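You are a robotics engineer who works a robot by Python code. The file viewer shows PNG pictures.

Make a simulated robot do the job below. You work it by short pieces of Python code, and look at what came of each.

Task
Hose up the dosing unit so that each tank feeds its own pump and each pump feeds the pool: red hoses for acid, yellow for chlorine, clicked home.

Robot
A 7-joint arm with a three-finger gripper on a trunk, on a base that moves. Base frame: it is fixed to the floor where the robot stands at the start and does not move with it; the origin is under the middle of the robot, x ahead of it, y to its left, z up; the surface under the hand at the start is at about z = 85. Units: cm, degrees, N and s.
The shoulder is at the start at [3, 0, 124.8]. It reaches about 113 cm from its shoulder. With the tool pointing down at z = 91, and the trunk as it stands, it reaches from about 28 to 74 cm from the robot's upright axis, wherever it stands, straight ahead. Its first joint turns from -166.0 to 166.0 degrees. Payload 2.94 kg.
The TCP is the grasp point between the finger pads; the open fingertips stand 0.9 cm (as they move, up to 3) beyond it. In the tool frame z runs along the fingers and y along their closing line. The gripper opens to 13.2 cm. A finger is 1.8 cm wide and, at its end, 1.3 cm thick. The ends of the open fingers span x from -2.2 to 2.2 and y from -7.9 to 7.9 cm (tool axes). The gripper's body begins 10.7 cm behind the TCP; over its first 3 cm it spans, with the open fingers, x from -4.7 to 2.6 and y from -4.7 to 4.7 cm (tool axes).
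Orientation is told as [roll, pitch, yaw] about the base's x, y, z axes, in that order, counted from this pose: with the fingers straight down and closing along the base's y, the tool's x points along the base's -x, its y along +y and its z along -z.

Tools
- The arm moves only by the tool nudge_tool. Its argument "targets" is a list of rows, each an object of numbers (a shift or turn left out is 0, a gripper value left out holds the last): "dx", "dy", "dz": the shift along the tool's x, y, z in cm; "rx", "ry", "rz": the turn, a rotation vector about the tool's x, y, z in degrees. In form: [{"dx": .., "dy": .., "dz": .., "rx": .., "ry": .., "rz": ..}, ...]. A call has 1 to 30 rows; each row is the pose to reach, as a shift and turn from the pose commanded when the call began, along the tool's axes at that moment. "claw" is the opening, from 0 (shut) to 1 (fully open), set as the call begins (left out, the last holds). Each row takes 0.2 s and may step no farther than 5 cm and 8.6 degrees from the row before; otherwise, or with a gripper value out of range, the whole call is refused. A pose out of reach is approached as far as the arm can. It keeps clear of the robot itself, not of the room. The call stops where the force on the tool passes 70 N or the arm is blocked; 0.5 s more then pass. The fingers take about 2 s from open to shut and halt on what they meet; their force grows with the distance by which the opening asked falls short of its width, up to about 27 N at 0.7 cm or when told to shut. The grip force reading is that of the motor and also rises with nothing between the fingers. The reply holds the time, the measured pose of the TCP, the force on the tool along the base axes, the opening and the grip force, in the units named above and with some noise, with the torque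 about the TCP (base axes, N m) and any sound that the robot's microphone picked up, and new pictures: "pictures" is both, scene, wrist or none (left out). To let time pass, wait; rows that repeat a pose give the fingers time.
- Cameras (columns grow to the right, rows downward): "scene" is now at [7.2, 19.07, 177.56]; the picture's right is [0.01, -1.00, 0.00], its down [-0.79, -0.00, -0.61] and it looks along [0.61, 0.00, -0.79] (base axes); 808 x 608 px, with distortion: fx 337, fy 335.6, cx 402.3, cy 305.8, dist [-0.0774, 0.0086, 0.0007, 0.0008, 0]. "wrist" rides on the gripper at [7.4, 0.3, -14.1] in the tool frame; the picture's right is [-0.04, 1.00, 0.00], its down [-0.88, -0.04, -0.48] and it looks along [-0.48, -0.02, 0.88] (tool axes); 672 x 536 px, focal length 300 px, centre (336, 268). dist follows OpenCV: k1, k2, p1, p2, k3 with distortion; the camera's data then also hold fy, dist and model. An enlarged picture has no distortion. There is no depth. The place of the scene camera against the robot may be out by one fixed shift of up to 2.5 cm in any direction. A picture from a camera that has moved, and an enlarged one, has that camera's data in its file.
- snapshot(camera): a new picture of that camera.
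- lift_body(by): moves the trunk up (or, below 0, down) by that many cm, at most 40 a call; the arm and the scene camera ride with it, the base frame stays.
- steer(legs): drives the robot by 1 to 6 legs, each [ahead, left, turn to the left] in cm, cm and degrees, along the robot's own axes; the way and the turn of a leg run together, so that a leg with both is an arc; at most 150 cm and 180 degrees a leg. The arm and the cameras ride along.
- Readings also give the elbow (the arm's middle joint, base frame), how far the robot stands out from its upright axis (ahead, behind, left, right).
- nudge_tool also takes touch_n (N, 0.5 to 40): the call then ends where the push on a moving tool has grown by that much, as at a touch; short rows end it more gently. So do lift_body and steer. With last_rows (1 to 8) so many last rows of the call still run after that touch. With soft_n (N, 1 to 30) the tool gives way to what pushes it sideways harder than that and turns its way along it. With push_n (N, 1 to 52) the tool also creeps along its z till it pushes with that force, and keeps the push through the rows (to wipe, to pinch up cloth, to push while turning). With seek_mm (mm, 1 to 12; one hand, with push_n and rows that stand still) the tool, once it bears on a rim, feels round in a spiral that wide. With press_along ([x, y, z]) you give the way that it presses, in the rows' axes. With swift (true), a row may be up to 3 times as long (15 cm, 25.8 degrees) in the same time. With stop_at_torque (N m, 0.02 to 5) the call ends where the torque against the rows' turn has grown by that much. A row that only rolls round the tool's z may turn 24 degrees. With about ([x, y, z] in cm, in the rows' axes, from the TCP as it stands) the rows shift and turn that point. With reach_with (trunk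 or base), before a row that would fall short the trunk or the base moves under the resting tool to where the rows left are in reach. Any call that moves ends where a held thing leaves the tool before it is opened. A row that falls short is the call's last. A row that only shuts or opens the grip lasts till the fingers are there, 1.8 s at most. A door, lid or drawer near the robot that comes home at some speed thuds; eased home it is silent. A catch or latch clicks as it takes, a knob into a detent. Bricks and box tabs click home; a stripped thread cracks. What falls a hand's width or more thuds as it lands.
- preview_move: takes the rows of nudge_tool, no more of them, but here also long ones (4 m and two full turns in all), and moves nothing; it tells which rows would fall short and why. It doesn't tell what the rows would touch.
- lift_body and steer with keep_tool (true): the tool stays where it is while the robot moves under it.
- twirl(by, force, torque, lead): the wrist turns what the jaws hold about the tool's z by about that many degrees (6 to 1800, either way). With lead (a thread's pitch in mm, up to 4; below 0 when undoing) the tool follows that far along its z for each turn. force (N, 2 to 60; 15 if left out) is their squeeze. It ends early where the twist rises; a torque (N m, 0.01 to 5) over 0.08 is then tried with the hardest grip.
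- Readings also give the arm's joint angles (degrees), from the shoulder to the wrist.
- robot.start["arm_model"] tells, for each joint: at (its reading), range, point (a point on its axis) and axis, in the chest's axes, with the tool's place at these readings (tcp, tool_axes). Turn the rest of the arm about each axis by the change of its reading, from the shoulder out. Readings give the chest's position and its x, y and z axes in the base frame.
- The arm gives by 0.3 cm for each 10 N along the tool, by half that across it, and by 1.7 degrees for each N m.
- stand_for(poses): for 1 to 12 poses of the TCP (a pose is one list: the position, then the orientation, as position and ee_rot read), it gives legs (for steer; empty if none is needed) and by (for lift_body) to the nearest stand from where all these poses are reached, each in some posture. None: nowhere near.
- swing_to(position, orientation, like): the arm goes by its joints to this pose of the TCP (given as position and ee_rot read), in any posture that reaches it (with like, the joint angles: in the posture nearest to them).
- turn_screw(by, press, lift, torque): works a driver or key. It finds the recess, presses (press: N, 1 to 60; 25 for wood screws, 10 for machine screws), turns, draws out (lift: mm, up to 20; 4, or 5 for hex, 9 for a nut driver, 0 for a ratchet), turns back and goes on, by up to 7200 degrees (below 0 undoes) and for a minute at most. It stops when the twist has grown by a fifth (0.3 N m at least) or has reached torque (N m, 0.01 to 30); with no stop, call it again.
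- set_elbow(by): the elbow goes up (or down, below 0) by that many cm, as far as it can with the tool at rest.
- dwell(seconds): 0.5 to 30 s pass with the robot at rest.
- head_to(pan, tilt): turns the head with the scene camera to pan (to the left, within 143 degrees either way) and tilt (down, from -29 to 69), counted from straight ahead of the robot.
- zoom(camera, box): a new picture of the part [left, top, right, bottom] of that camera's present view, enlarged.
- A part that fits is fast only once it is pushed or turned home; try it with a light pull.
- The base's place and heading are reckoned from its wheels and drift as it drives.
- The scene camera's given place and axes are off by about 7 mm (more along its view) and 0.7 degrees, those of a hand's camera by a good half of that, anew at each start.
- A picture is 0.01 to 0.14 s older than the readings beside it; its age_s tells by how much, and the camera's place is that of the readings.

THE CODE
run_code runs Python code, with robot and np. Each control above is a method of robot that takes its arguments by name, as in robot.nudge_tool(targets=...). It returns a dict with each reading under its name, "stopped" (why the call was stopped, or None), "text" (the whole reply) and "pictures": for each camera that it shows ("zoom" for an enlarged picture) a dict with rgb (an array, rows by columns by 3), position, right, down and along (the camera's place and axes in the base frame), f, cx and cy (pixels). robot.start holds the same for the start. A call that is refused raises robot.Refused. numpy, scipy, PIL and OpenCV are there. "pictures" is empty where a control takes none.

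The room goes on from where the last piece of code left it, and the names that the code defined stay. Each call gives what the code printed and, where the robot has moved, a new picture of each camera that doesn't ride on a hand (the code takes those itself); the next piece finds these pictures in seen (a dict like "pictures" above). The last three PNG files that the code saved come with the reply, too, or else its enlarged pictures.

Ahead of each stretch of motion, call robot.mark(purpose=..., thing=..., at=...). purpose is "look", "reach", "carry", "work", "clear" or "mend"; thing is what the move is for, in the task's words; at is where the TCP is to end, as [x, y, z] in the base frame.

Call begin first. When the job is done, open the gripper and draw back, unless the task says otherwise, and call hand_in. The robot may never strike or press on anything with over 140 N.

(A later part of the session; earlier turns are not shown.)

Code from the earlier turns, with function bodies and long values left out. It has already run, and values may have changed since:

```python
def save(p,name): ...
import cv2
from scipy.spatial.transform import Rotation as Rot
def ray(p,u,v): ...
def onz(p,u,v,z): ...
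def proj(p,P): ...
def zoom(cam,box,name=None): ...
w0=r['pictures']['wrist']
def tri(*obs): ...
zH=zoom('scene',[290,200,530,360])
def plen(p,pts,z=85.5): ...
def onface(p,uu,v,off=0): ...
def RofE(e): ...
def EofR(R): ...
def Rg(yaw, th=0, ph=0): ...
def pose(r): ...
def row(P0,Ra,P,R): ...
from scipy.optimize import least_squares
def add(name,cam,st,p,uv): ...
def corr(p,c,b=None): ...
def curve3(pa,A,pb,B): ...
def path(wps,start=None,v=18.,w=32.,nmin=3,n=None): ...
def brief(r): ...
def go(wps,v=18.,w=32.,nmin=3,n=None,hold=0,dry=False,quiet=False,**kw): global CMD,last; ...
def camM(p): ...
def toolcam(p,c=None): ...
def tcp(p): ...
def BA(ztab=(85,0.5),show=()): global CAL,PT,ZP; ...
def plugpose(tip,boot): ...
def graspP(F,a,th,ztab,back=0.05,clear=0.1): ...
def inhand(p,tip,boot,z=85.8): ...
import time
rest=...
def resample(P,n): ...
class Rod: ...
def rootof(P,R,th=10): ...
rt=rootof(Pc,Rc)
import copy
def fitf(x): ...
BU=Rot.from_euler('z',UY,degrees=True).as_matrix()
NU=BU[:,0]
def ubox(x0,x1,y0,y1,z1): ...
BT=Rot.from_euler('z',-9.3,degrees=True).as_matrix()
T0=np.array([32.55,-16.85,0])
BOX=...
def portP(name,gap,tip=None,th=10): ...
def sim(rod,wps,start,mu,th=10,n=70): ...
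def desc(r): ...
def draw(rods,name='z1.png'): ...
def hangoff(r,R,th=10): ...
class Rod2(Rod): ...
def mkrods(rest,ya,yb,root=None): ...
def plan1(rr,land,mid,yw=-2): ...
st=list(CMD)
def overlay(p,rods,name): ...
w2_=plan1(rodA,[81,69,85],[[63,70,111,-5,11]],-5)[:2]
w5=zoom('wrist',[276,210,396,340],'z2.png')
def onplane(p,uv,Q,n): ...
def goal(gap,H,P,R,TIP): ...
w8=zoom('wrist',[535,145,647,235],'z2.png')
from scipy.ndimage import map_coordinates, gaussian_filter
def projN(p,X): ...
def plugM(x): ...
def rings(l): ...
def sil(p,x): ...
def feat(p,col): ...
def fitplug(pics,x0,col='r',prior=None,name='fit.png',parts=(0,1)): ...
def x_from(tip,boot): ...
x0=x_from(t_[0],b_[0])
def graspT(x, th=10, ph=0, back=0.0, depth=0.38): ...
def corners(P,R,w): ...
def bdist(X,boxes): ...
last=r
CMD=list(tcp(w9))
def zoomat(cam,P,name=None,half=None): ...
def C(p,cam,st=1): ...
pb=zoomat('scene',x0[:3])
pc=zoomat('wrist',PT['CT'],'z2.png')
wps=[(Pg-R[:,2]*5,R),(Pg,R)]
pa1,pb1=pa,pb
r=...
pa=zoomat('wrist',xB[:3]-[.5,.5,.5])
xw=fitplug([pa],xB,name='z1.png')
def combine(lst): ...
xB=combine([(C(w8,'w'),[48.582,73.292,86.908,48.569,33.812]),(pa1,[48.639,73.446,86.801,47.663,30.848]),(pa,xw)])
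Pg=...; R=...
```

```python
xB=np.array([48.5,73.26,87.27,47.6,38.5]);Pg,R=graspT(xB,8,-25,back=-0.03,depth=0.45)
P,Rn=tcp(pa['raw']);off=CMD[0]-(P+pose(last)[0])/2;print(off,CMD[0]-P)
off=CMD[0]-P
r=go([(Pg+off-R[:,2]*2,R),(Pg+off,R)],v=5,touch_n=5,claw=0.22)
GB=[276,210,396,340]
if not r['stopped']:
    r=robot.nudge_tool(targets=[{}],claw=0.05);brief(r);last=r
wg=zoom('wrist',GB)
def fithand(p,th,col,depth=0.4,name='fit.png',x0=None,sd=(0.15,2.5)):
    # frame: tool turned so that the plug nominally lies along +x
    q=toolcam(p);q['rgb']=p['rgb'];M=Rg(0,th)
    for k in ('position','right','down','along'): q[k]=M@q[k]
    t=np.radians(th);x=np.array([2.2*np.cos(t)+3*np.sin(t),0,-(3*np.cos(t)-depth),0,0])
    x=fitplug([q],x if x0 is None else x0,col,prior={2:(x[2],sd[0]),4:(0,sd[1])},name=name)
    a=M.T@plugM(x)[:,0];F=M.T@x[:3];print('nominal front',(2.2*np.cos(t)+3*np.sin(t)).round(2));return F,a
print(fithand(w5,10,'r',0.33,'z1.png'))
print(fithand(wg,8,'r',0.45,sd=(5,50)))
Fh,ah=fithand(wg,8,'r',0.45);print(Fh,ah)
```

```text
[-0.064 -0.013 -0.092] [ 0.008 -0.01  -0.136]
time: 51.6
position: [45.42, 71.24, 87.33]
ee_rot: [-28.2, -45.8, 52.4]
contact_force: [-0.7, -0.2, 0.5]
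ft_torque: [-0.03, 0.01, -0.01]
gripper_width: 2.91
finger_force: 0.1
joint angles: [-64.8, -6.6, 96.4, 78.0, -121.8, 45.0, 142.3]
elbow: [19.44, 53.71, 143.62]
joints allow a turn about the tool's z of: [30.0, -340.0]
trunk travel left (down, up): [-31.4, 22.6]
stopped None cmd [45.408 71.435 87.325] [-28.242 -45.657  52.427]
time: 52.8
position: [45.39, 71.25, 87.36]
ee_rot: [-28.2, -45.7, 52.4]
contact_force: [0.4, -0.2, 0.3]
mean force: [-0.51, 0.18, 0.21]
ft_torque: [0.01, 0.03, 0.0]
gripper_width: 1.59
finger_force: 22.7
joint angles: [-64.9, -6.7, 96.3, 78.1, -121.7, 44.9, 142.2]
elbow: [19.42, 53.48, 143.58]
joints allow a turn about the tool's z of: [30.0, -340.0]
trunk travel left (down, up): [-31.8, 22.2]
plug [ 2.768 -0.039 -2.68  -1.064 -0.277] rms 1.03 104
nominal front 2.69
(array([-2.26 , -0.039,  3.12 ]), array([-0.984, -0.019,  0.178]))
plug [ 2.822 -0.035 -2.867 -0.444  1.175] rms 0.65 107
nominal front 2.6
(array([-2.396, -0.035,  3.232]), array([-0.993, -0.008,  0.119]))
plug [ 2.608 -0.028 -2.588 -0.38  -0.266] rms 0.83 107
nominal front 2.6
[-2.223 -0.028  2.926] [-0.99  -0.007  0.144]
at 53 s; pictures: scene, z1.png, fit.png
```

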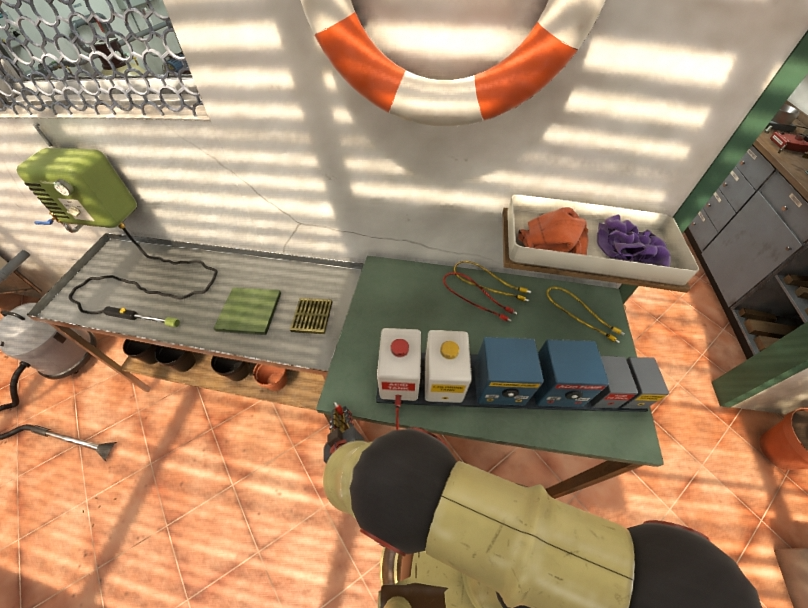

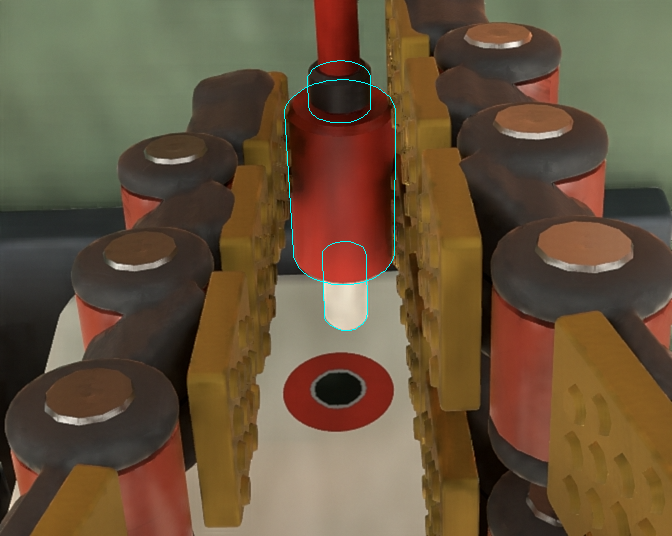

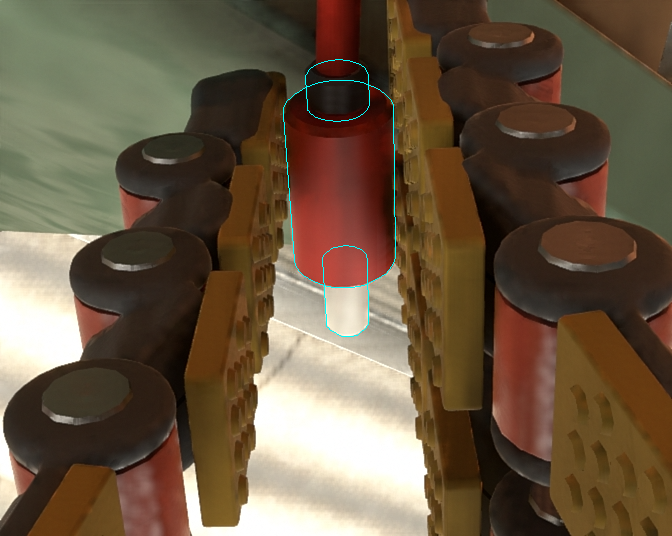

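```python
class Rod3(Rod2):
    pin=None
    def fk(s,q,P,R):
        X,J,Rs=Rod2.fk(s,q,P,R);X[-4]=J[-1]+Rs[-1]@[2,0,3];s.rad[-4]=-20;return X,J,Rs
    def sdf(s,X,boxes):
        out=Rod2.sdf(s,X,boxes)
        if s.pin is not None:
            d=np.ones(len(X));n=np.zeros_like(X)
            for ax in range(3):
                d=np.ones(len(X));n=np.zeros_like(X)
                for i,T in s.pin.items():
                    e=X[i,ax]-T[ax];d[i]=-abs(e)*2-1e-9;n[i,ax]=-2*(1 if e>=0 else -1)
                out.append((d,n))
        return out
def mkrods(rest,ya,yb,root=None,pars=((14,23,4),(13.1,17,1))):
    out=[Rod3(rest,ya,yb,*p) for p in pars]
    if root is not None:
        for r in out:
            for _ in range(4): r.solve(*root,iters=300)
    return out
def sim2(r,root,wps,start,n=80,roll0=None):
    r=copy.deepcopy(r);P,R=start;loc={i:R.T@(r.X[i]-P) for i in (-4,-3,-1)} if roll0 is None else roll0
    ps=path(wps,start=start,n=n)
    for P,R in [start]*10+ps+[ps[-1]]*8:
        r.pin={i:P+R@l for i,l in loc.items()};r.solve(*root,BOX,0.0,iters=40)
    return r
rootAT=rootof(*portP('AT',-1.2));Pn,Rn=CMD
MB=plugM(xB);loc={i:Rn.T@(xB[:3]+MB@l-Pn) for i,l in {-4:[-1.3,0,3],-3:[-2.4,0,0],-1:[1,0,0]}.items()}
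TIP=Fh+1.38*ah;Pe,Re=portP('AI',1.5,TIP,8)
wps=[([43,66,96],Rg(30,30,-12)),([41,50,99],Rg(0,15)),([42,28,96],Rg(-8,9)),(Pe,Re)]
rs=[]
for rr in mkrods(rest,-102,-99.8,None,((14,23,4),(13.5,20,2),(13.1,17,1),(13.1,17,0.5))):
    rr.solve(*rootAT,BOX,0,iters=0);r_=sim2(rr,rootAT,wps,CMD,roll0=loc);rs.append(r_)
    D=r_.Rr@Rot.from_rotvec(r_.q).as_matrix();print(desc(r_),'min radius',(r_.h/np.arccos(D[:,0,0]).max()).round(1),'zmax',r_.X[:-6,2].max().round(1))
draw(rs);go(wps,dry=True);
```

```text
B [45.1 13.8 90. ] yaw -15 pitch -0 edge 7.5 face 4.0 zmin 85 min radius 1.9 zmax 90.0
B [45.1 13.7 90. ] yaw -10 pitch 1 edge 7.4 face 4.1 zmin 82 min radius 3.1 zmax 89.9
B [45.1 13.6 89.9] yaw -8 pitch 2 edge 7.4 face 4.1 zmin 80 min radius 3.5 zmax 89.9
B [45.1 13.6 89.9] yaw -7 pitch 1 edge 7.4 face 4.1 zmin 80 min radius 3.7 zmax 89.9
24 every row is in reach
at 53 s; pictures: scene, z1.png
```

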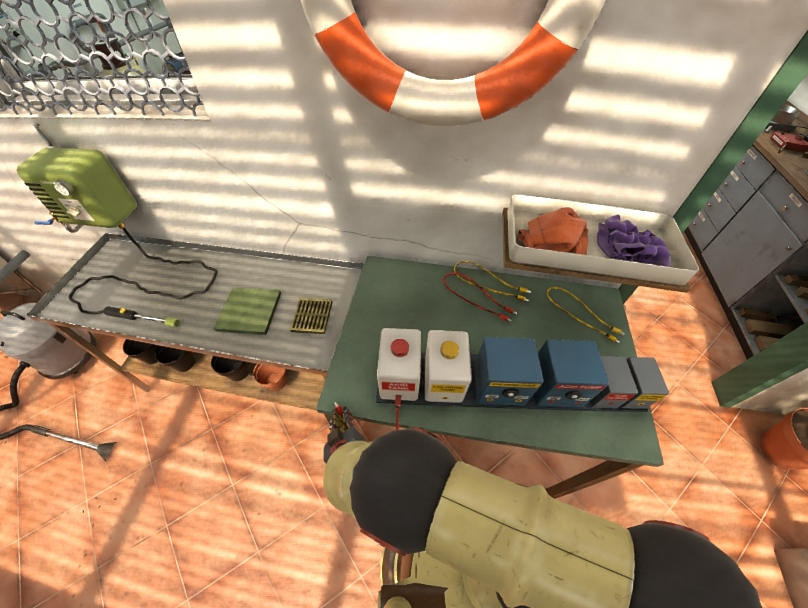

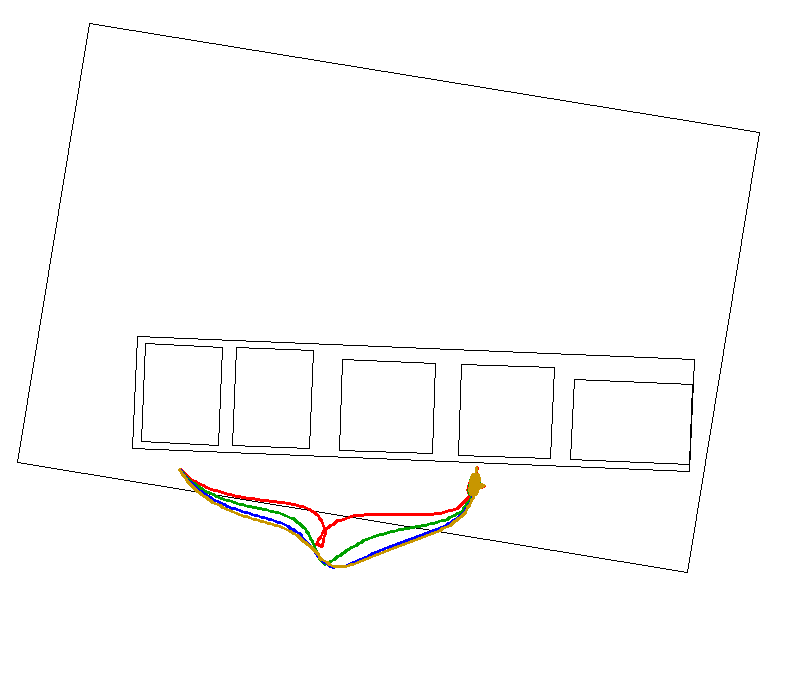

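```python
robot.mark(purpose='carry',thing='red hose to the acid pump IN port',at=[float(t) for t in Pe])
wps=[(CMD[0]+[-0.8,-0.4,2.5],CMD[1])]+wps
r=go(wps,v=15);save(r['w'],'w.png')
wg=zoom('wrist',GB)
Fh,ah=fithand(wg,8,'r',0.45);print(Fh,ah)
def findhole(p,P):
    q=C(p,'w') if 'raw' not in p else p;c=proj(q,P);im=gaussian_filter(p['rgb'].astype(float),(1,1,0)).max(2)
    sc=q['f']/((P-q['position'])@q['along']);rr=int(0.7*sc);x0,y0=int(c[0])-rr,int(c[1])-rr;sub=im[y0:y0+2*rr,x0:x0+2*rr]
    core=gaussian_filter(sub,0.12*sc);j=np.unravel_index(core.argmin(),core.shape);th=core.min()+0.35*(np.median(sub)-core.min())
    n,lab,st,cen=cv2.connectedComponentsWithStats((sub<th).astype(np.uint8));k=lab[j];uv=cen[k]+[x0,y0];print('hole px',uv,'pred',c,'size',(st[k,2:4]/sc).round(2));return uv
uv=findhole(wg,PT['AI']);H=onplane(C(wg,'w'),uv,PT['AI'],NU);P,R=tcp(wg);print(H,P+R@(Fh+1.38*ah),R@ah)
```

```text
time: 59.2
position: [43.99, 13.59, 92.23]
ee_rot: [0.0, -7.8, -2.4]
contact_force: [0.5, 1.4, -1.1]
ft_torque: [0.01, -0.03, -0.06]
gripper_width: 1.59
finger_force: 22.0
joint angles: [37.5, 17.5, 28.6, 125.0, -117.9, -5.1, 83.3]
elbow: [31.85, 20.21, 159.16]
joints allow a turn about the tool's z of: [140.0, -300.0]
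trunk travel left (down, up): [-31.8, 22.2]
stopped None cmd [43.74  13.606 92.375] [ 0.   -8.   -2.38]
plug [ 2.606 -0.035 -2.566 -0.51  -0.329] rms 0.7 107
nominal front 2.6
[-2.224 -0.035  2.903] [-0.989 -0.009  0.145]
hole px [355.717 393.242] pred [343.402 386.709] size [0.78 0.53]
[49.231 13.547 89.951] [47.94  13.503 89.721] [ 0.999 -0.052 -0.009]
at 59 s; pictures: scene, w.png, fit.png
```

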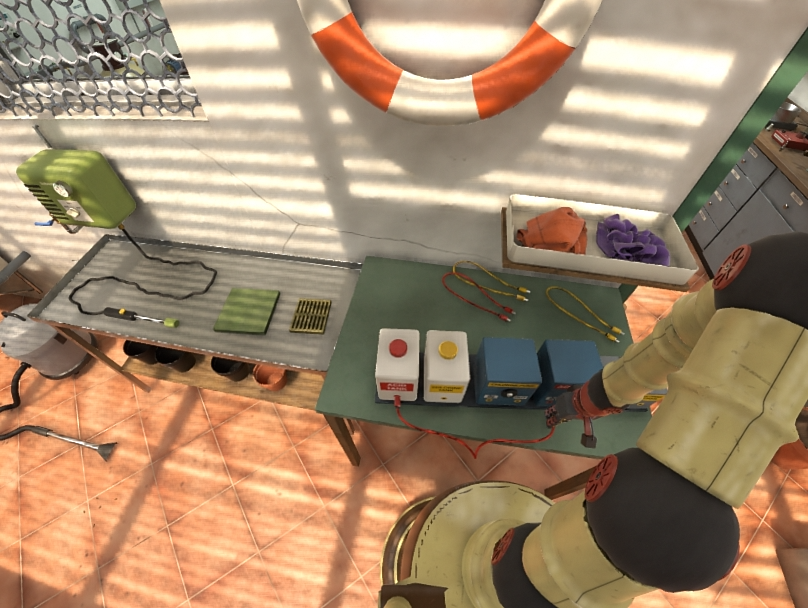

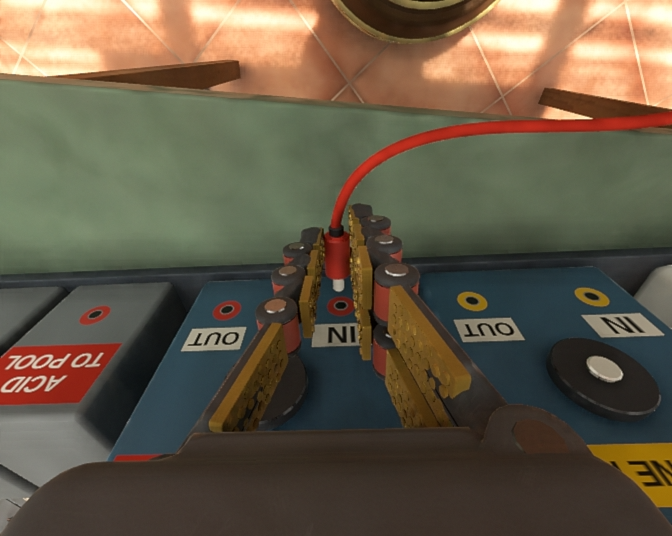

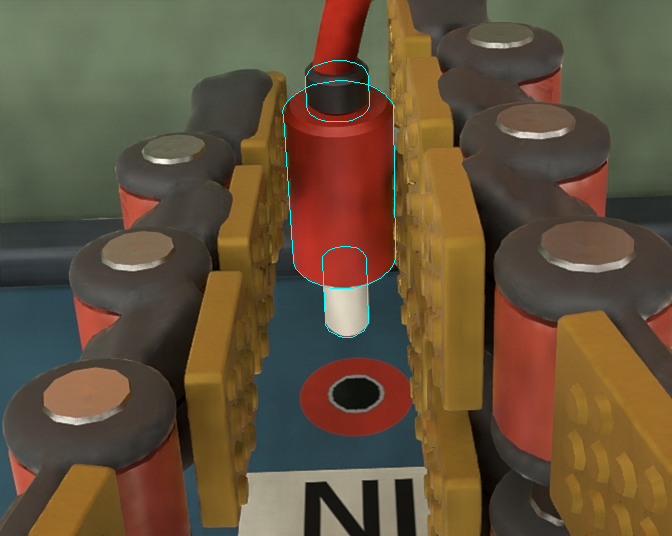

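```python
hk=zoom('scene',[430,410,530,485],'z1.png')
for k in ('AP','AO','CO','CI'):
    q=zoomat('wrist',PT[k]);u_=findhole(q,PT[k]);print(k,onz(q,*u_,89.8),PT[k])
print(onz(C(wg,'w'),*uv,89.8))
```

```text
hole px [354.664 279.669] pred [336.687 270.504] size [0.93 0.55]
AP [48.665 -4.058 89.8  ] [48.52  -4.211 89.778]
hole px [353.745 280.606] pred [338.57  271.119] size [0.82 0.54]
AO [49.051  5.477 89.8  ] [48.903  5.334 89.78 ]
hole px [365.249 280.859] pred [339.495 270.752] size [0.81 0.52]
CO [49.747 22.633 89.8  ] [49.58  22.319 89.78 ]
hole px [368.39 279.63] pred [338.458 271.424] size [0.75 0.51]
CI [50.04  30.675 89.8  ] [49.899 30.301 89.78 ]
[49.373 13.538 89.8  ]
at 59 s; pictures: z1.png
```

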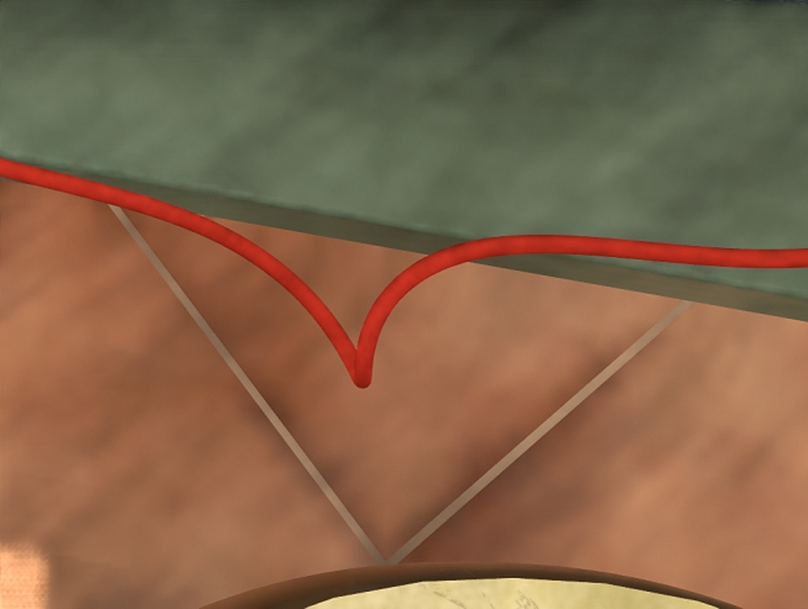

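```python
def tiprel(r):
    P,R=tcp(r['w']);P2=np.array(r['position']);d=BU.T@((P+P2)/2+R@TIP-H);print('tip rel hole',d.round(2));return d
def enter(wg,thing,touch=7):
    global CMD,GOAL0
    P,R=tcp(wg);GOAL0=CMD[0]+(H-(P+R@TIP));Rc_=CMD[1]
    robot.mark(purpose='work',thing=thing,at=[float(x) for x in GOAL0+NU*1.2])
    r=go([(GOAL0-NU*0.6,Rc_),(GOAL0+NU*1.7,Rc_)],v=1.6,touch_n=touch,quiet=True)
    print(r['stopped'],r['contact_force'],r['ft_torque'],r.get('heard'),r['joint angles'])
    if r['stopped']: CMD=[GOAL0+NU*((np.array(r['position'])-GOAL0)@NU),Rc_]
    return r,tiprel(r)
TIP=Fh+1.38*ah;H=onz(C(wg,'w'),*uv,89.87)
r,d=enter(wg,'red hose into the acid pump IN port')
w7=zoom('wrist',GB,'z1.png')
```

```text
stopped in row 10: the force on the tool changed by as much as was asked; the commanded pose now lies on the row's line, as far along as the tool got [2.0, -0.9, -0.4] [-0.01, -0.01, -0.08] None [35.4, 23.9, 19.2, 127.8, -119.3, -4.8, 86.9]
tip rel hole [ 0.98 -0.14 -0.17]
at 62 s; pictures: scene, z1.png
```

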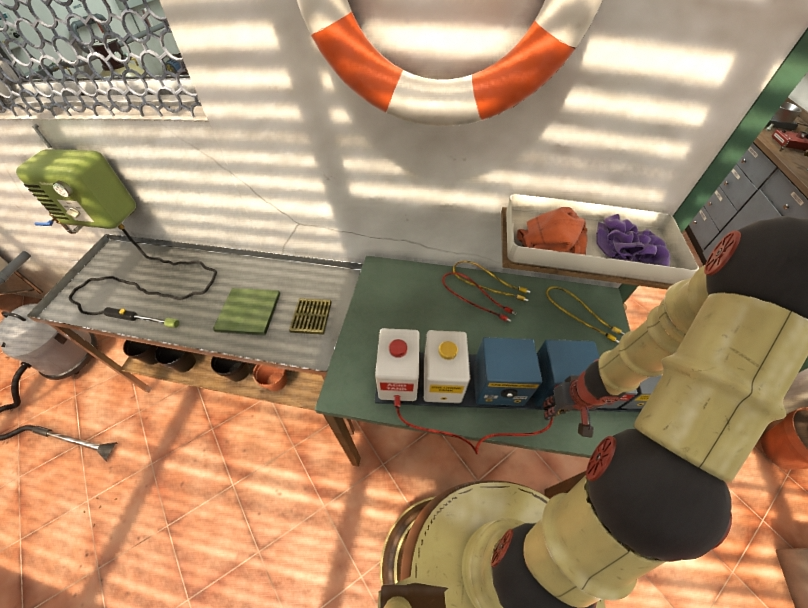

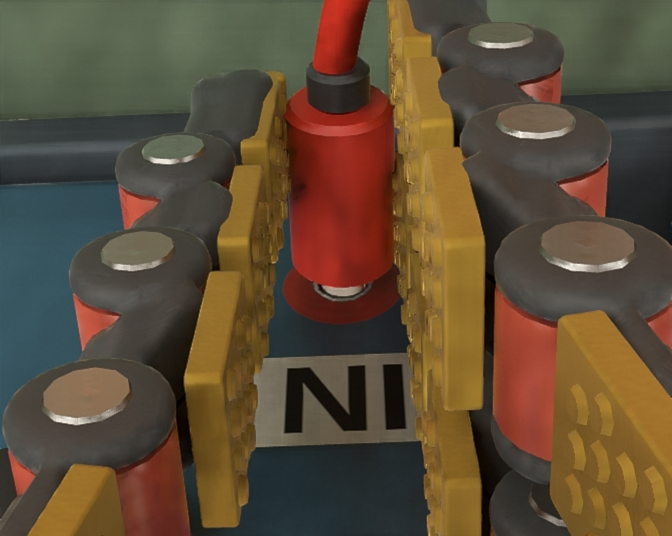

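```python
def press(by,adj=(0,0,0)):
    r=go([(CMD[0]+NU*by+adj,CMD[1])],v=1.2,touch_n=24,hold=2,quiet=True)
    print('press',r['stopped'],r.get('mean force'),r['ft_torque'],[l for l in r['text'].split('\n') if 'heard' in l]);tiprel(r);return r
def pull(r):
    f=np.array(r.get('mean force') or r['contact_force']);by=-(f@NU)*0.045+0.2
    r=go([(CMD[0]-NU*by,CMD[1])],v=2,hold=3,quiet=True)
    print('pull',by,r['stopped'],r.get('mean force'),[l for l in r['text'].split('\n') if 'heard' in l]);tiprel(r);return r
r=press(1.05)
w7=zoom('wrist',GB,'z1.png')
if 'snap' in r['text']:
    r=pull(r);w7=zoom('wrist',GB,'z2.png')
```

```text
press None [-10.83, -3.75, 2.89] [-0.09, 0.18, -0.19] ['heard: snap']
tip rel hole [ 1.43 -0.25 -0.13]
pull 0.6799219424094477 None [3.59, -2.19, -3.94] []
tip rel hole [ 1.42 -0.24 -0.09]
at 65 s; pictures: scene, z1.png, z2.png
```

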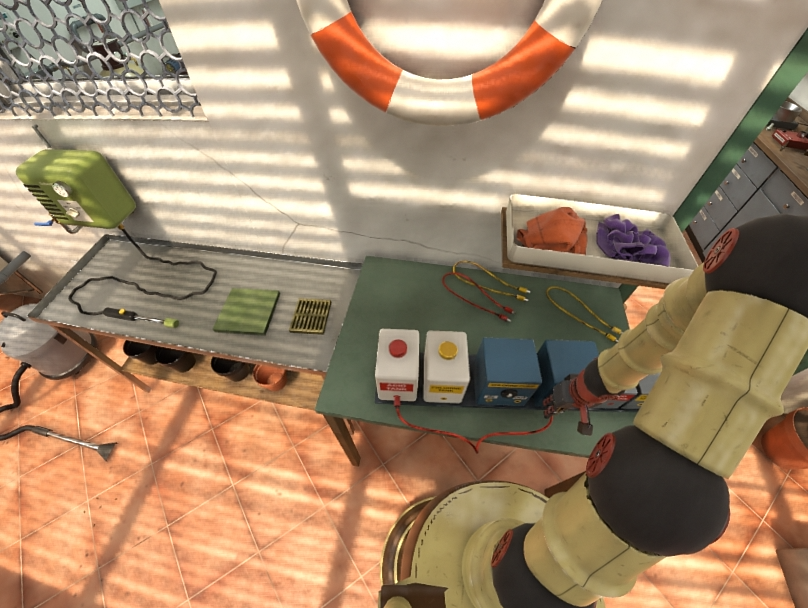

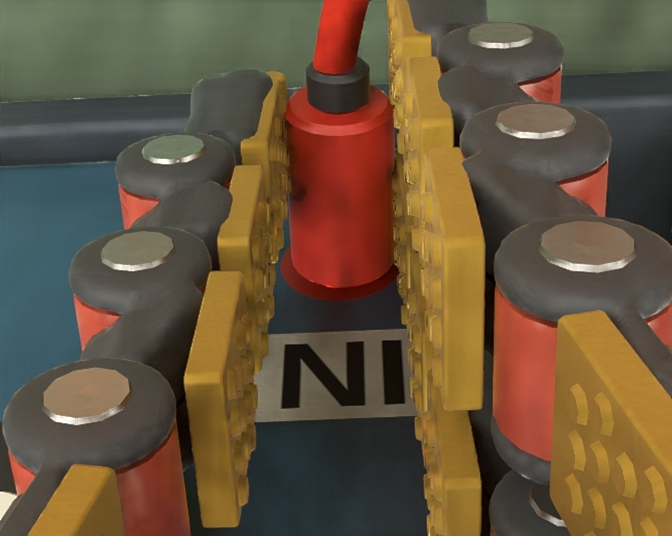

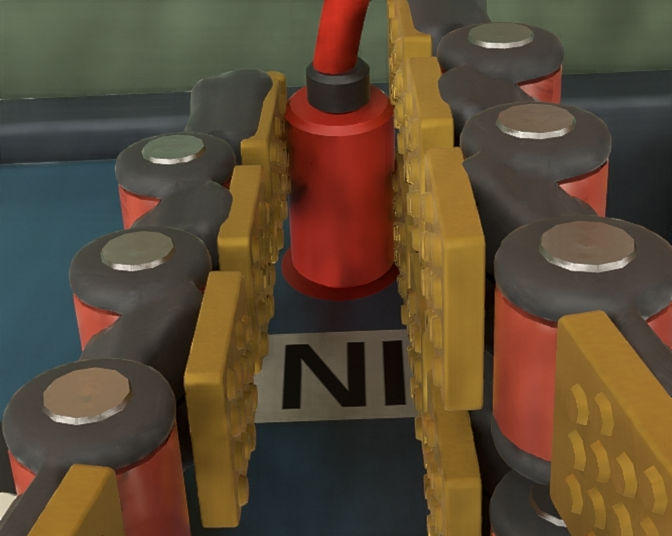

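```python
PAR=((13.5,20,2),)
restB=rest[::-1]
def mk(end): return mkrods(rest,-102,-99.8,None,PAR)[0] if end=='a' else mkrods(restB,-99.8,-102,None,PAR)[0]
TIP10=np.array([-3.6,-0.04,3.33])
# calibration on the first hose
r0=mk('a')
for _ in range(4): r0.solve(*rt,iters=300)
for mu in (0.3,0.4,0.5,0.6):
    s_,_=sim(r0,w2_,st,mu,n=60);Pe,Re=portP('AT',1.5,TIP10)
    s2,_=sim(s_,[([49,62,108.5],Rg(-3,10)),([45,58.5,103.5],Re),(Pe,Re)],w2_[-1],mu,n=40);print(mu,desc(s_),'|',desc(s2))
rs=[]
for end,port in (('a','AP'),('b','AO'),('a','CP')):
    for mu in (0.3,0.4,0.5):
        r_=mk(end);Pe,Re=portP(port,1.0,TIP10)
        s2,_=sim(r_,[(Pe+[0,0,-4],Re),(Pe,Re)],(Pe+[0.5,0,-4],Re),mu,n=30);print(end,port,mu,desc(s2))
        if mu==0.4: rs.append(s2)
draw(rs)
```

```text
0.3 B [60.6 81.4 60.7] yaw 112 pitch -85 edge 11.8 face -8.6 zmin 58 | B [37.3 59.9 39. ] yaw -100 pitch -87 edge -7.7 face 13.7 zmin 37
0.4 B [78.1 72.2 85.8] yaw -2 pitch -9 edge 30.6 face -26.5 zmin 85 | B [47.8 73.  86.2] yaw 46 pitch 41 edge 0.5 face 3.9 zmin 67
0.5 B [78.9 71.4 85.8] yaw -1 pitch -9 edge 31.5 face -27.3 zmin 85 | B [57.5 68.9 85.8] yaw 7 pitch -5 edge 10.8 face -6.1 zmin 75
0.6 B [79.  71.1 85.8] yaw -1 pitch -9 edge 31.7 face -27.4 zmin 85 | B [65.3 67.9 85.8] yaw 4 pitch 3 edge 18.6 face -13.9 zmin 80
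a AP 0.3 B [45.4  2.8 86.4] yaw 9 pitch 3 edge 9.5 face 3.3 zmin 74
a AP 0.4 B [45.4  2.5 86.4] yaw 6 pitch 3 edge 9.6 face 3.3 zmin 74
a AP 0.5 B [45.4  2.3 86.4] yaw 5 pitch 3 edge 9.6 face 3.3 zmin 74
b AO 0.3 B [44.6  3.6 85.8] yaw 3 pitch 2 edge 8.6 face 4.2 zmin 73
b AO 0.4 B [44.9  3.7 85.8] yaw 4 pitch 2 edge 8.9 face 3.9 zmin 73
b AO 0.5 B [44.9  3.7 85.8] yaw 4 pitch 2 edge 8.9 face 3.9 zmin 73
a CP 0.3 B [44.4 -7.4 85.8] yaw 5 pitch -1 edge 10.1 face 3.9 zmin 76
a CP 0.4 B [45.1 -7.8 86.3] yaw 3 pitch 4 edge 10.9 face 3.2 zmin 76
a CP 0.5 B [45.1 -7.8 86.3] yaw 3 pitch 4 edge 10.9 face 3.2 zmin 76
at 65 s; pictures: z1.png
```

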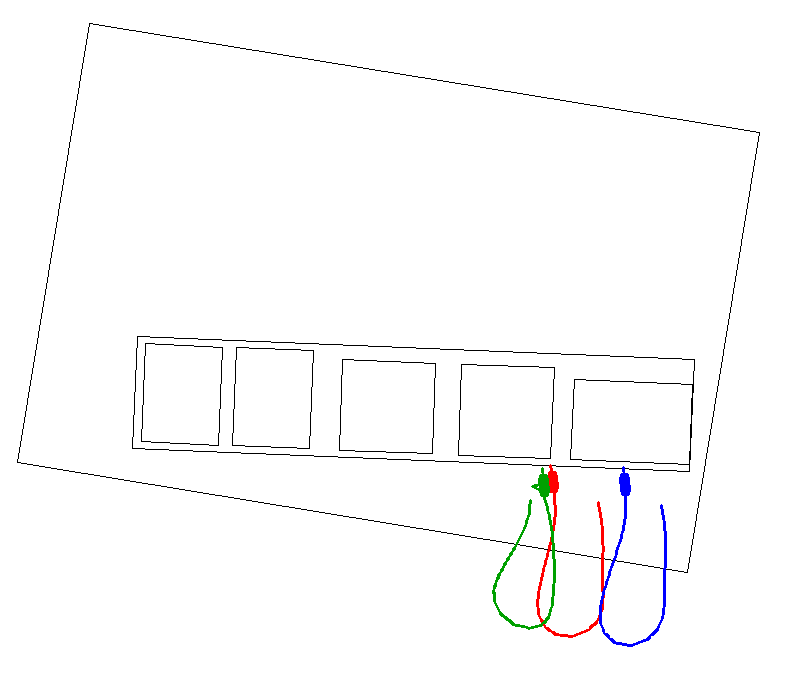

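```python
import os;print(os.cpu_count())
def restof(pts): return np.array([onz(C(zH,'s',0),*q,85.4) for q in pts])
REST={'R2':(restof([(356,357),(300,334),(250,306),(218,280),(206,255),(215,237),(240,229),(275,238),(305,263),(335,295),(360,322),(380,335)]),-125.4,-124),
'Y1':(restof([(425,299),(380,291),(330,276),(280,256),(252,238),(246,215),(260,197),(290,194),(325,207),(365,236),(405,263),(438,277)]),-113,-109.5),
'Y2':(restof([(700,421),(650,392),(600,360),(560,332),(537,305),(535,285),(555,273),(590,281),(625,305),(660,342),(690,374),(725,398)]),-132,-128.5)}
def mk(h,end,par=(13.5,20,2)):
    P,ya,yb=REST[h];return Rod3(P,ya,yb,*par) if end=='a' else Rod3(P[::-1],yb,ya,*par)
S0=np.array([79.3,27,0]);SHELF=(S0+BT@[14,-26,116.6],np.array([14,26,4.4]),BT)
BOX=BOX[:7]+[SHELF]
def landsim(h,end,port,land,yw,mids,mu,dl=(0,0),par=(13.5,20,2),n=45,th=20):
    r=mk(h,end,par);R=Rg(yw,th)
    for _ in range(3): X=r.solve(*rootof([0,0,0],R),iters=300)
    Pl=np.array([land[0]+dl[0],land[1]+dl[1],85.2 if len(land)<3 else land[2]])-X[-1];r.X=r.X+Pl
    Pe,Re=portP(port,1.3,TIP10)
    wps=[(Pe+m[:3],Rg(m[3],m[4])) for m in mids]+[(Pe,Re)]
    return sim(r,wps,(Pl,R),mu,n=n)[0],Pl
rs=[];t0=time.time()
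for land,yw,mids in [((46,-5),-2,[(5,1,28,-2,12),(0,0,13,-2,10)]),((46,-5),-2,[(10,1,28,-2,12),(0,0,13,-2,10)]),((46,-7),-2,[(8,-3,28,-2,12),(0,-2,13,-2,10)]),((46,-3),25,[(8,3,28,15,12),(0,0,13,5,10)]),((46,-5),50,[(8,3,28,25,12),(0,0,13,5,10)]),((46,-5),-2,[(2,1,28,-2,5),(0,0,13,-2,5)])]:
    print(land,yw,mids)
    for mu in (0.32,0.4,0.5):
        r_,Pl=landsim('Y2','a','CP',land,yw,mids,mu);print('  ',mu,desc(r_),Pl.round(1))
        if mu==0.4: rs.append(r_)
draw(rs);print(time.time()-t0)
```

```text
2
(46, -5) -2 [(5, 1, 28, -2, 12), (0, 0, 13, -2, 10)]
   0.32 B [41.9  1.7 86. ] yaw 40 pitch -4 edge 6.2 face 6.8 zmin 74 [ 52.6  -9.1 140.7]
   0.4 B [43.3 -2.9 85.8] yaw 25 pitch -3 edge 8.4 face 5.2 zmin 75 [ 52.6  -9.1 140.7]
   0.5 B [44.6 -4.5 85.8] yaw 27 pitch -2 edge 9.9 face 3.8 zmin 76 [ 52.6  -9.1 140.7]
(46, -5) -2 [(10, 1, 28, -2, 12), (0, 0, 13, -2, 10)]
   0.32 B [36.6  6.8 86.1] yaw 65 pitch 33 edge 0.2 face 12.3 zmin 70 [ 52.6  -9.1 140.7]
   0.4 B [41.9  2.7 86. ] yaw 41 pitch -4 edge 6.1 face 6.8 zmin 74 [ 52.6  -9.1 140.7]
   0.5 B [44.4 -2.1 85.8] yaw 28 pitch -3 edge 9.4 face 4.1 zmin 75 [ 52.6  -9.1 140.7]
(46, -7) -2 [(8, -3, 28, -2, 12), (0, -2, 13, -2, 10)]
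   0.32 B [41.2  1.5 86.2] yaw 42 pitch -1 edge 5.5 face 7.5 zmin 74 [ 52.6 -11.1 140.7]
   0.4 B [44.  -3.7 85.8] yaw 25 pitch -3 edge 9.2 face 4.4 zmin 75 [ 52.6 -11.1 140.7]
   0.5 B [44.8 -5.7 85.8] yaw 27 pitch -2 edge 10.3 face 3.5 zmin 76 [ 52.6 -11.1 140.7]
(46, -3) 25 [(8, 3, 28, 15, 12), (0, 0, 13, 5, 10)]
   0.32 B [36.5  5.9 86.2] yaw 64 pitch 34 edge 0.2 face 12.4 zmin 70 [ 53.7  -3.6 140.7]
   0.4 B [42.7  1.1 85.9] yaw 35 pitch -4 edge 7.1 face 6.0 zmin 74 [ 53.7  -3.6 140.7]
   0.5 B [43.6 -2.6 85.8] yaw 28 pitch -3 edge 8.6 face 4.9 zmin 75 [ 53.7  -3.6 140.7]
(46, -5) 50 [(8, 3, 28, 25, 12), (0, 0, 13, 5, 10)]
   0.32 B [30.9 -7.2 43.9] yaw -142 pitch -87 edge -3.2 face 17.4 zmin 41 [ 53.3  -2.3 140.7]
   0.4 B [41.9  1.  85.9] yaw 38 pitch -4 edge 6.4 face 6.7 zmin 74 [ 53.3  -2.3 140.7]
   0.5 B [43.6 -3.4 85.8] yaw 26 pitch -3 edge 8.7 face 4.9 zmin 75 [ 53.3  -2.3 140.7]
(46, -5) -2 [(2, 1, 28, -2, 5), (0, 0, 13, -2, 5)]
   0.32 B [42.6 -1.3 85.9] yaw 31 pitch -4 edge 7.4 face 5.9 zmin 75 [ 52.6  -9.1 140.7]
   0.4 B [43.3 -3.7 85.8] yaw 23 pitch -3 edge 8.5 face 5.1 zmin 75 [ 52.6  -9.1 140.7]
   0.5 B [43.9 -5.  85.8] yaw 24 pitch -2 edge 9.3 face 4.5 zmin 75 [ 52.6  -9.1 140.7]
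18.508402109146118
at 65 s; pictures: z1.png
```

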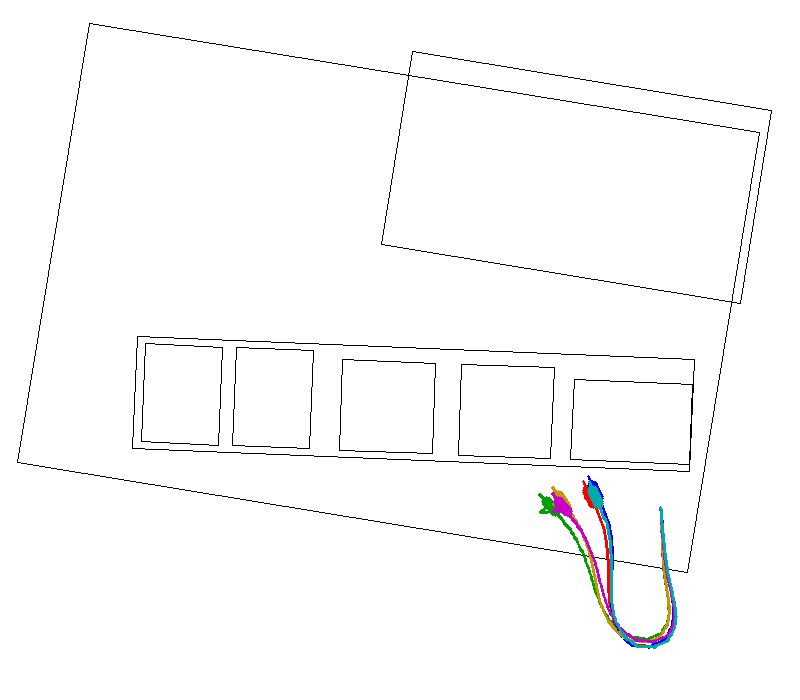

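```python
def handpts(w):
    L=[]
    for x in (-4.7,-1,2.6):
        for y in (-5.3,0,5.3):
            for z in (-10.7,-13.7,-16.5): L.append((x,y if z<-11 else y*4.7/5.3,z,0.))
    L+=[(8,0.3,-15,2.6)]+[(0,0,z,4.2) for z in (-19,-21,-23,-25)]+[(0,0,-26.8,4.7)]
    for x,sg in ((0,-1),(1.3,1),(-1.3,1)):
        for z in (0.3,-2.4,-5.3): L.append((x,sg*(w/2+1.05),z,1.1))
        L.append((x,sg*(w/4+2),-8,1.1))
    return np.array(L)
def clearance(ps,w=3,boxes=None):
    L=handpts(w);best=(99,)
    for i,(P,R) in enumerate(ps):
        d=bdist(P+L[:,:3]@R.T,boxes or BOX)-L[:,3];j=d.argmin()
        if d[j]<best[0]: best=(round(d[j],2),i,L[j])
    tips=min(bdist(corners(P,R,w),boxes or BOX).min() for P,R in ps)
    return best,round(tips,2)
print('shelf edge',[onz(C(w0,'w',0),*uv,112.2) for uv in [(255,370.5),(400,382.5),(655.5,405)]],PT['shelf'])
print([(onz(C(w0,'w',0),*uv,112.2)-S0)@BT[:,0] for uv in [(255,370.5),(400,382.5),(655.5,405)]])
xA=x_from(PT['Y2at'].copy(),PT['Y2ab'].copy());xA[2]=85.8;xA[4]=0;print(xA)
for th,ph_ in ((0,18),(2,17),(0,16),(0,15),(3,16)):
    Pg,R=graspT(xA,th,ph_,back=0.08,depth=0.25);print(th,ph_,Pg,Pg-26.8*R[:,2],clearance([(Pg,R)],2.6,[SHELF]),bdist(corners(Pg,R,1.6),BOX).round(2))
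Pg,R=graspT(xA,0,17,back=0.08,depth=0.25)
wps=[(CMD[0]+[-1.6,0,3.5],Rg(-2,9)),([45.5,10,105],Rg(-25,10,3)),([55,0,108],Rg(-80,8,10)),(Pg-R[:,2]*11+[-2,1,0],Rg(-125,1,17)),(Pg-R[:,2]*4.5,R)]
ps=go(wps,dry=True);print(clearance(ps[4:]),clearance(ps,3,[SHELF]))
```

```text
shelf edge [array([ 71.328, -23.701, 112.2  ]), array([ 74.088,  -6.207, 112.2  ]), array([ 79.568,  26.948, 112.2  ])] [ 79.404  26.966 112.133]
[np.float64(0.3257918767705751), np.float64(0.22302265581973105), np.float64(0.2732291945828126)]
[  72.103  -16.322   85.8   -132.34     0.   ]
0 18 [ 73.011 -14.065  88.415] [ 66.889  -8.487 113.904] ((np.float64(1.65), 0, array([  0. ,   0. , -23. ,   4.2])), np.float64(25.83)) [ 0.32 -0.09  0.32 -0.09  0.81  1.21  0.81  1.21  0.81  1.21  0.81  1.21]
2 17 [ 73.115 -14.019  88.428] [ 67.956  -8.054 114.041] ((np.float64(0.8), 0, array([  0. ,   0. , -23. ,   4.2])), np.float64(25.81)) [ 0.3  -0.08  0.36 -0.02  0.72  1.1   0.78  1.16  0.81  1.19  0.87  1.25]
0 16 [ 73.079 -14.126  88.443] [ 67.618  -9.151 114.205] ((np.float64(0.88), 0, array([  0. ,   0. , -23. ,   4.2])), np.float64(25.92)) [ 0.34 -0.02  0.34 -0.02  0.78  1.14  0.78  1.14  0.78  1.14  0.78  1.14]
0 15 [ 73.113 -14.158  88.456] [ 67.986  -9.486 114.343] ((np.float64(0.5), 0, array([  0. ,   0. , -23. ,   4.2])), np.float64(25.97)) [0.35 0.01 0.35 0.01 0.77 1.1  0.77 1.1  0.77 1.1  0.77 1.1 ]
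3 16 [ 73.183 -14.013  88.44 ] [ 68.675  -8.008 114.166] ((np.float64(0.13), 0, array([  0. ,   0. , -26.8,   4.7])), np.float64(25.81)) [ 0.29 -0.06  0.38  0.03  0.67  1.03  0.76  1.12  0.8   1.16  0.89  1.25]
27 would fall short: row 10, 11, 12, 13, 14, 15, 16, 17, 18, 19, 20, 21, 22, 23, 24, 25, 26, 27 (row 10: joint 5 at its end (1 is at the shoulder); short by 0.5 cm and 2.0 degrees; another posture of the arm reaches the last pose; with reach_with the robot looks for a place from which the rows are in reach)
((np.float64(0.01), 19, array([  8. ,   0.3, -15. ,   2.6])), np.float64(0.37)) ((np.float64(0.01), 23, array([  8. ,   0.3, -15. ,   2.6])), np.float64(12.42))
at 65 s; pictures: scene
```

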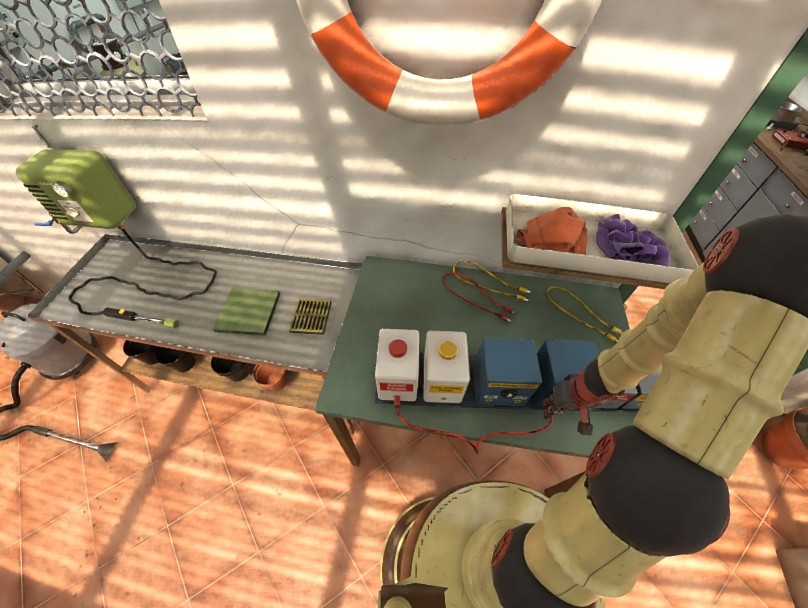

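```python
S0=np.array([79.5,27,0]);SHELF=(S0+BT@[14,-26,116.6],np.array([14,26,4.4]),BT);BOX[7]=SHELF
Pg,R=graspT(xA,0,18,back=0.08,depth=0.22)
for p1,p2 in ((-6,-8),(-10,-8),(-14,-8),(-10,0)):
    wps=[(CMD[0]+[-1.6,0,3.5],Rg(-2,9,-1)),([44.5,12.5,101],Rg(-15,10,p1)),([48,8,108],Rg(-45,10,p2)),([58,-3,107.5],Rg(-85,8,6)),([66,-10,98],Rg(-112,2,15)),(Pg-R[:,2]*3.5,R)]
    ps=go(wps,dry=True);print(clearance(ps[5:]),clearance(ps,3,[SHELF]))
```

```text
25 would fall short: row 5, 6, 7, 8, 9, 10, 11, 12, 13, 14, 15, 16, 17, 18, 19, 20, 21, 22, 23, 24, 25 (row 5: joint 4, 5 at its end (1 is at the shoulder); short by 0.6 cm and 2.0 degrees; another posture of the arm reaches the last pose; with reach_with the robot looks for a place from which the rows are in reach)
((np.float64(1.42), 0, array([-1.3 ,  2.55,  0.3 ,  1.1 ])), np.float64(0.45)) ((np.float64(1.88), 24, array([  0. ,   0. , -19. ,   4.2])), np.float64(13.38))
25 would fall short: row 5, 6, 7, 8, 9, 10, 11, 12, 13, 14, 15, 16, 17, 18, 19, 20, 21, 22, 23, 24, 25 (row 5: joint 4 at its end (1 is at the shoulder); short by 1.5 cm and 6.0 degrees; another posture of the arm reaches the last pose; with reach_with the robot looks for a place from which the rows are in reach)
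((np.float64(1.2), 1, array([-1.3 ,  2.55,  0.3 ,  1.1 ])), np.float64(0.7)) ((np.float64(1.88), 24, array([  0. ,   0. , -19. ,   4.2])), np.float64(13.39))
25 every row is in reach
((np.float64(1.12), 1, array([-1.3 ,  2.55,  0.3 ,  1.1 ])), np.float64(0.2)) ((np.float64(1.88), 24, array([  0. ,   0. , -19. ,   4.2])), np.float64(13.42))
25 would fall short: row 5, 6, 7, 8, 9, 10, 11, 12, 13, 14, 15, 16, 17, 18, 19, 20, 21, 22, 23, 24, 25 (row 5: joint 4 at its end (1 is at the shoulder); short by 1.5 cm and 6.0 degrees; another posture of the arm reaches the last pose; with reach_with the robot looks for a place from which the rows are in reach)
((np.float64(1.22), 1, array([-1.3 ,  2.55,  0.3 ,  1.1 ])), np.float64(0.75)) ((np.float64(1.88), 24, array([  0. ,   0. , -19. ,   4.2])), np.float64(13.4))
at 65 s; pictures: scene
```

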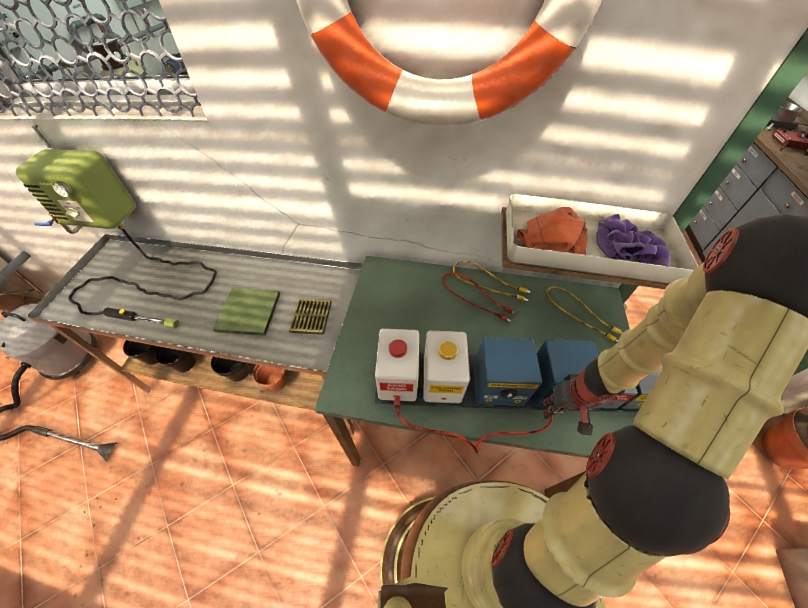

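```python
AM=robot.start['arm_model'];JR=np.array(AM['range'])
def FK(q,r=None):
    r=r or last;cp=np.array(r['chest position']);cR=np.array(r['chest axes']).T
    M=np.eye(3);t=np.zeros(3);pts=[]
    for i in range(7):
        p=np.array(AM['point'][i]);a=np.array(AM['axis'][i]);a=a/np.linalg.norm(a);pts.append(cp+cR@(M@p+t))
        Ri=Rot.from_rotvec(a*np.radians(q[i]-AM['at'][i])).as_matrix();t=t+M@(p-Ri@p);M=M@Ri
    return cp+cR@(M@AM['tcp']+t),cR@M@np.array(AM['tool_axes']).T,np.array(pts)
def IK(P,R,q0):
    q0=np.array(q0,float)
    def f(q):
        p,M,_=FK(q);return np.r_[p-P,Rot.from_matrix(M.T@R).as_rotvec(degrees=True),(q[2]-q0[2])*0.02]
    s=least_squares(f,q0,bounds=JR.T);return s.x.round(1),round(float(np.abs(s.fun[:6]).max()),2)
print(FK(last['joint angles'])[0],last['position'])
w_a=[(CMD[0]+[-1.6,0,3.5],Rg(-2,9)),([43.5,12.5,106],Rg(-8,9))]
go(w_a,dry=True)
qa=IK(np.array(w_a[-1][0]),w_a[-1][1],last['joint angles']);print(qa)
Ps,Rs_=np.array([59,-4,109.]),Rg(-85,8,6)
qb=IK(Ps,Rs_,[37,20,22,90,0,40,50]);print(qb)
ps=[FK(qa[0]+(qb[0]-qa[0])*t)[:2] for t in np.linspace(0,1,12)];print(np.array([p for p,_ in ps]).round(1),clearance(ps))
```

```text
[46.457 13.556 92.634] [46.79, 13.45, 92.4]
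6 every row is in reach
(array([  39.3,   12.6,    1.5,  140.4, -164. ,  -18.2,  133.9]), 0.27)
(array([39.2, 18.3, 22. , 93.3, -2.8, 36.5, 48.5]), 0.0)
[[ 43.5  12.5 105.9]
 [ 48.5   9.4 107. ]
 [ 52.5   5.7 108.4]
 [ 55.3   1.6 109.8]
 [ 56.8  -2.3 111. ]
 [ 57.3  -5.7 111.9]
 [ 57.1  -8.2 112.2]
 [ 56.5  -9.6 111.9]
 [ 56.   -9.8 111.2]
 [ 56.1  -8.8 110.3]
 [ 57.   -6.8 109.4]
 [ 59.   -4.  109. ]] ((np.float64(3.22), 1, array([1.3 , 2.55, 0.3 , 1.1 ])), np.float64(1.73))
at 65 s; pictures: scene
```

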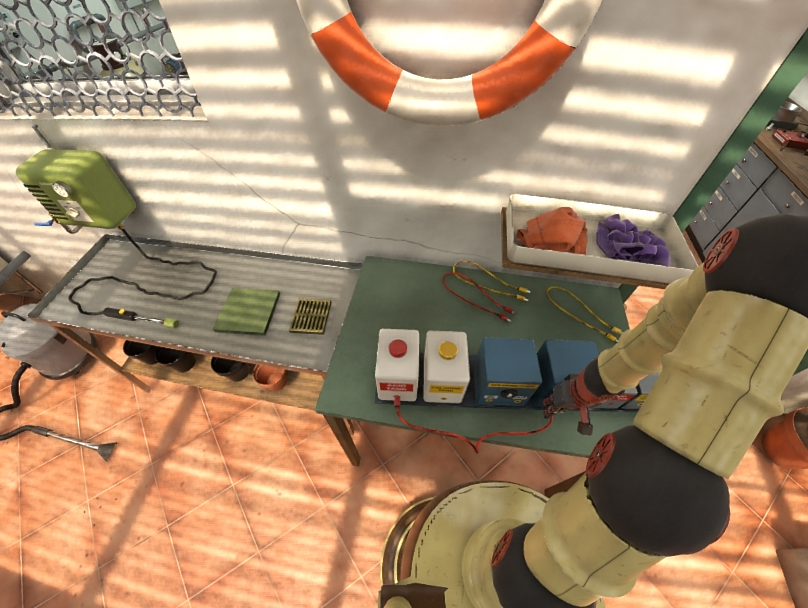

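```python
robot.mark(purpose='clear',thing='red hose at the acid pump',at=[43.5,12.5,106])
r=robot.nudge_tool(targets=[{}],claw=0.22)
r=go(w_a,v=16)
robot.mark(purpose='reach',thing='yellow hose, first plug',at=[float(t) for t in Pg])
r=robot.swing_to(position=[float(t) for t in Ps],orientation=[float(t) for t in EofR(Rs_)],like=[float(t) for t in qb[0]]);brief(r);last=r
w9=robot.snapshot(camera='wrist')['pictures']['wrist'];save(w9,'w.png');CMD=[Ps.copy(),Rs_]
pa=zoomat('wrist',xA[:3]+[.6,.6,0],'z1.png')
hk=zoom('scene',[370,330,670,500],'z2.png')
```

```text
time: 68.8
position: [43.34, 12.44, 105.86]
ee_rot: [0.2, -9.0, -8.0]
contact_force: [-0.4, 0.2, 0.4]
ft_torque: [-0.02, 0.01, 0.0]
gripper_width: 2.91
finger_force: 0.0
joint angles: [39.7, 18.2, -10.4, 146.5, -164.4, -18.6, 134.0]
elbow: [22.22, 26.81, 167.77]
joints allow a turn about the tool's z of: [10.0, -10.0]
trunk travel left (down, up): [-31.7, 22.3]
stopped None cmd [ 43.5  12.5 106. ] [ 0. -9. -8.]
time: 73.4
position: [58.96, -3.99, 108.87]
ee_rot: [5.9, -8.2, -85.8]
contact_force: [-0.3, 0.5, 0.3]
ft_torque: [0.01, 0.01, 0.03]
gripper_width: 2.91
finger_force: 0.0
joint angles: [39.3, 34.6, -11.4, 112.8, -3.1, 34.0, 48.6]
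elbow: [30.82, 19.68, 162.29]
trunk travel left (down, up): [-31.7, 22.3]
at 73 s; pictures: scene, w.png, z1.png, z2.png
```

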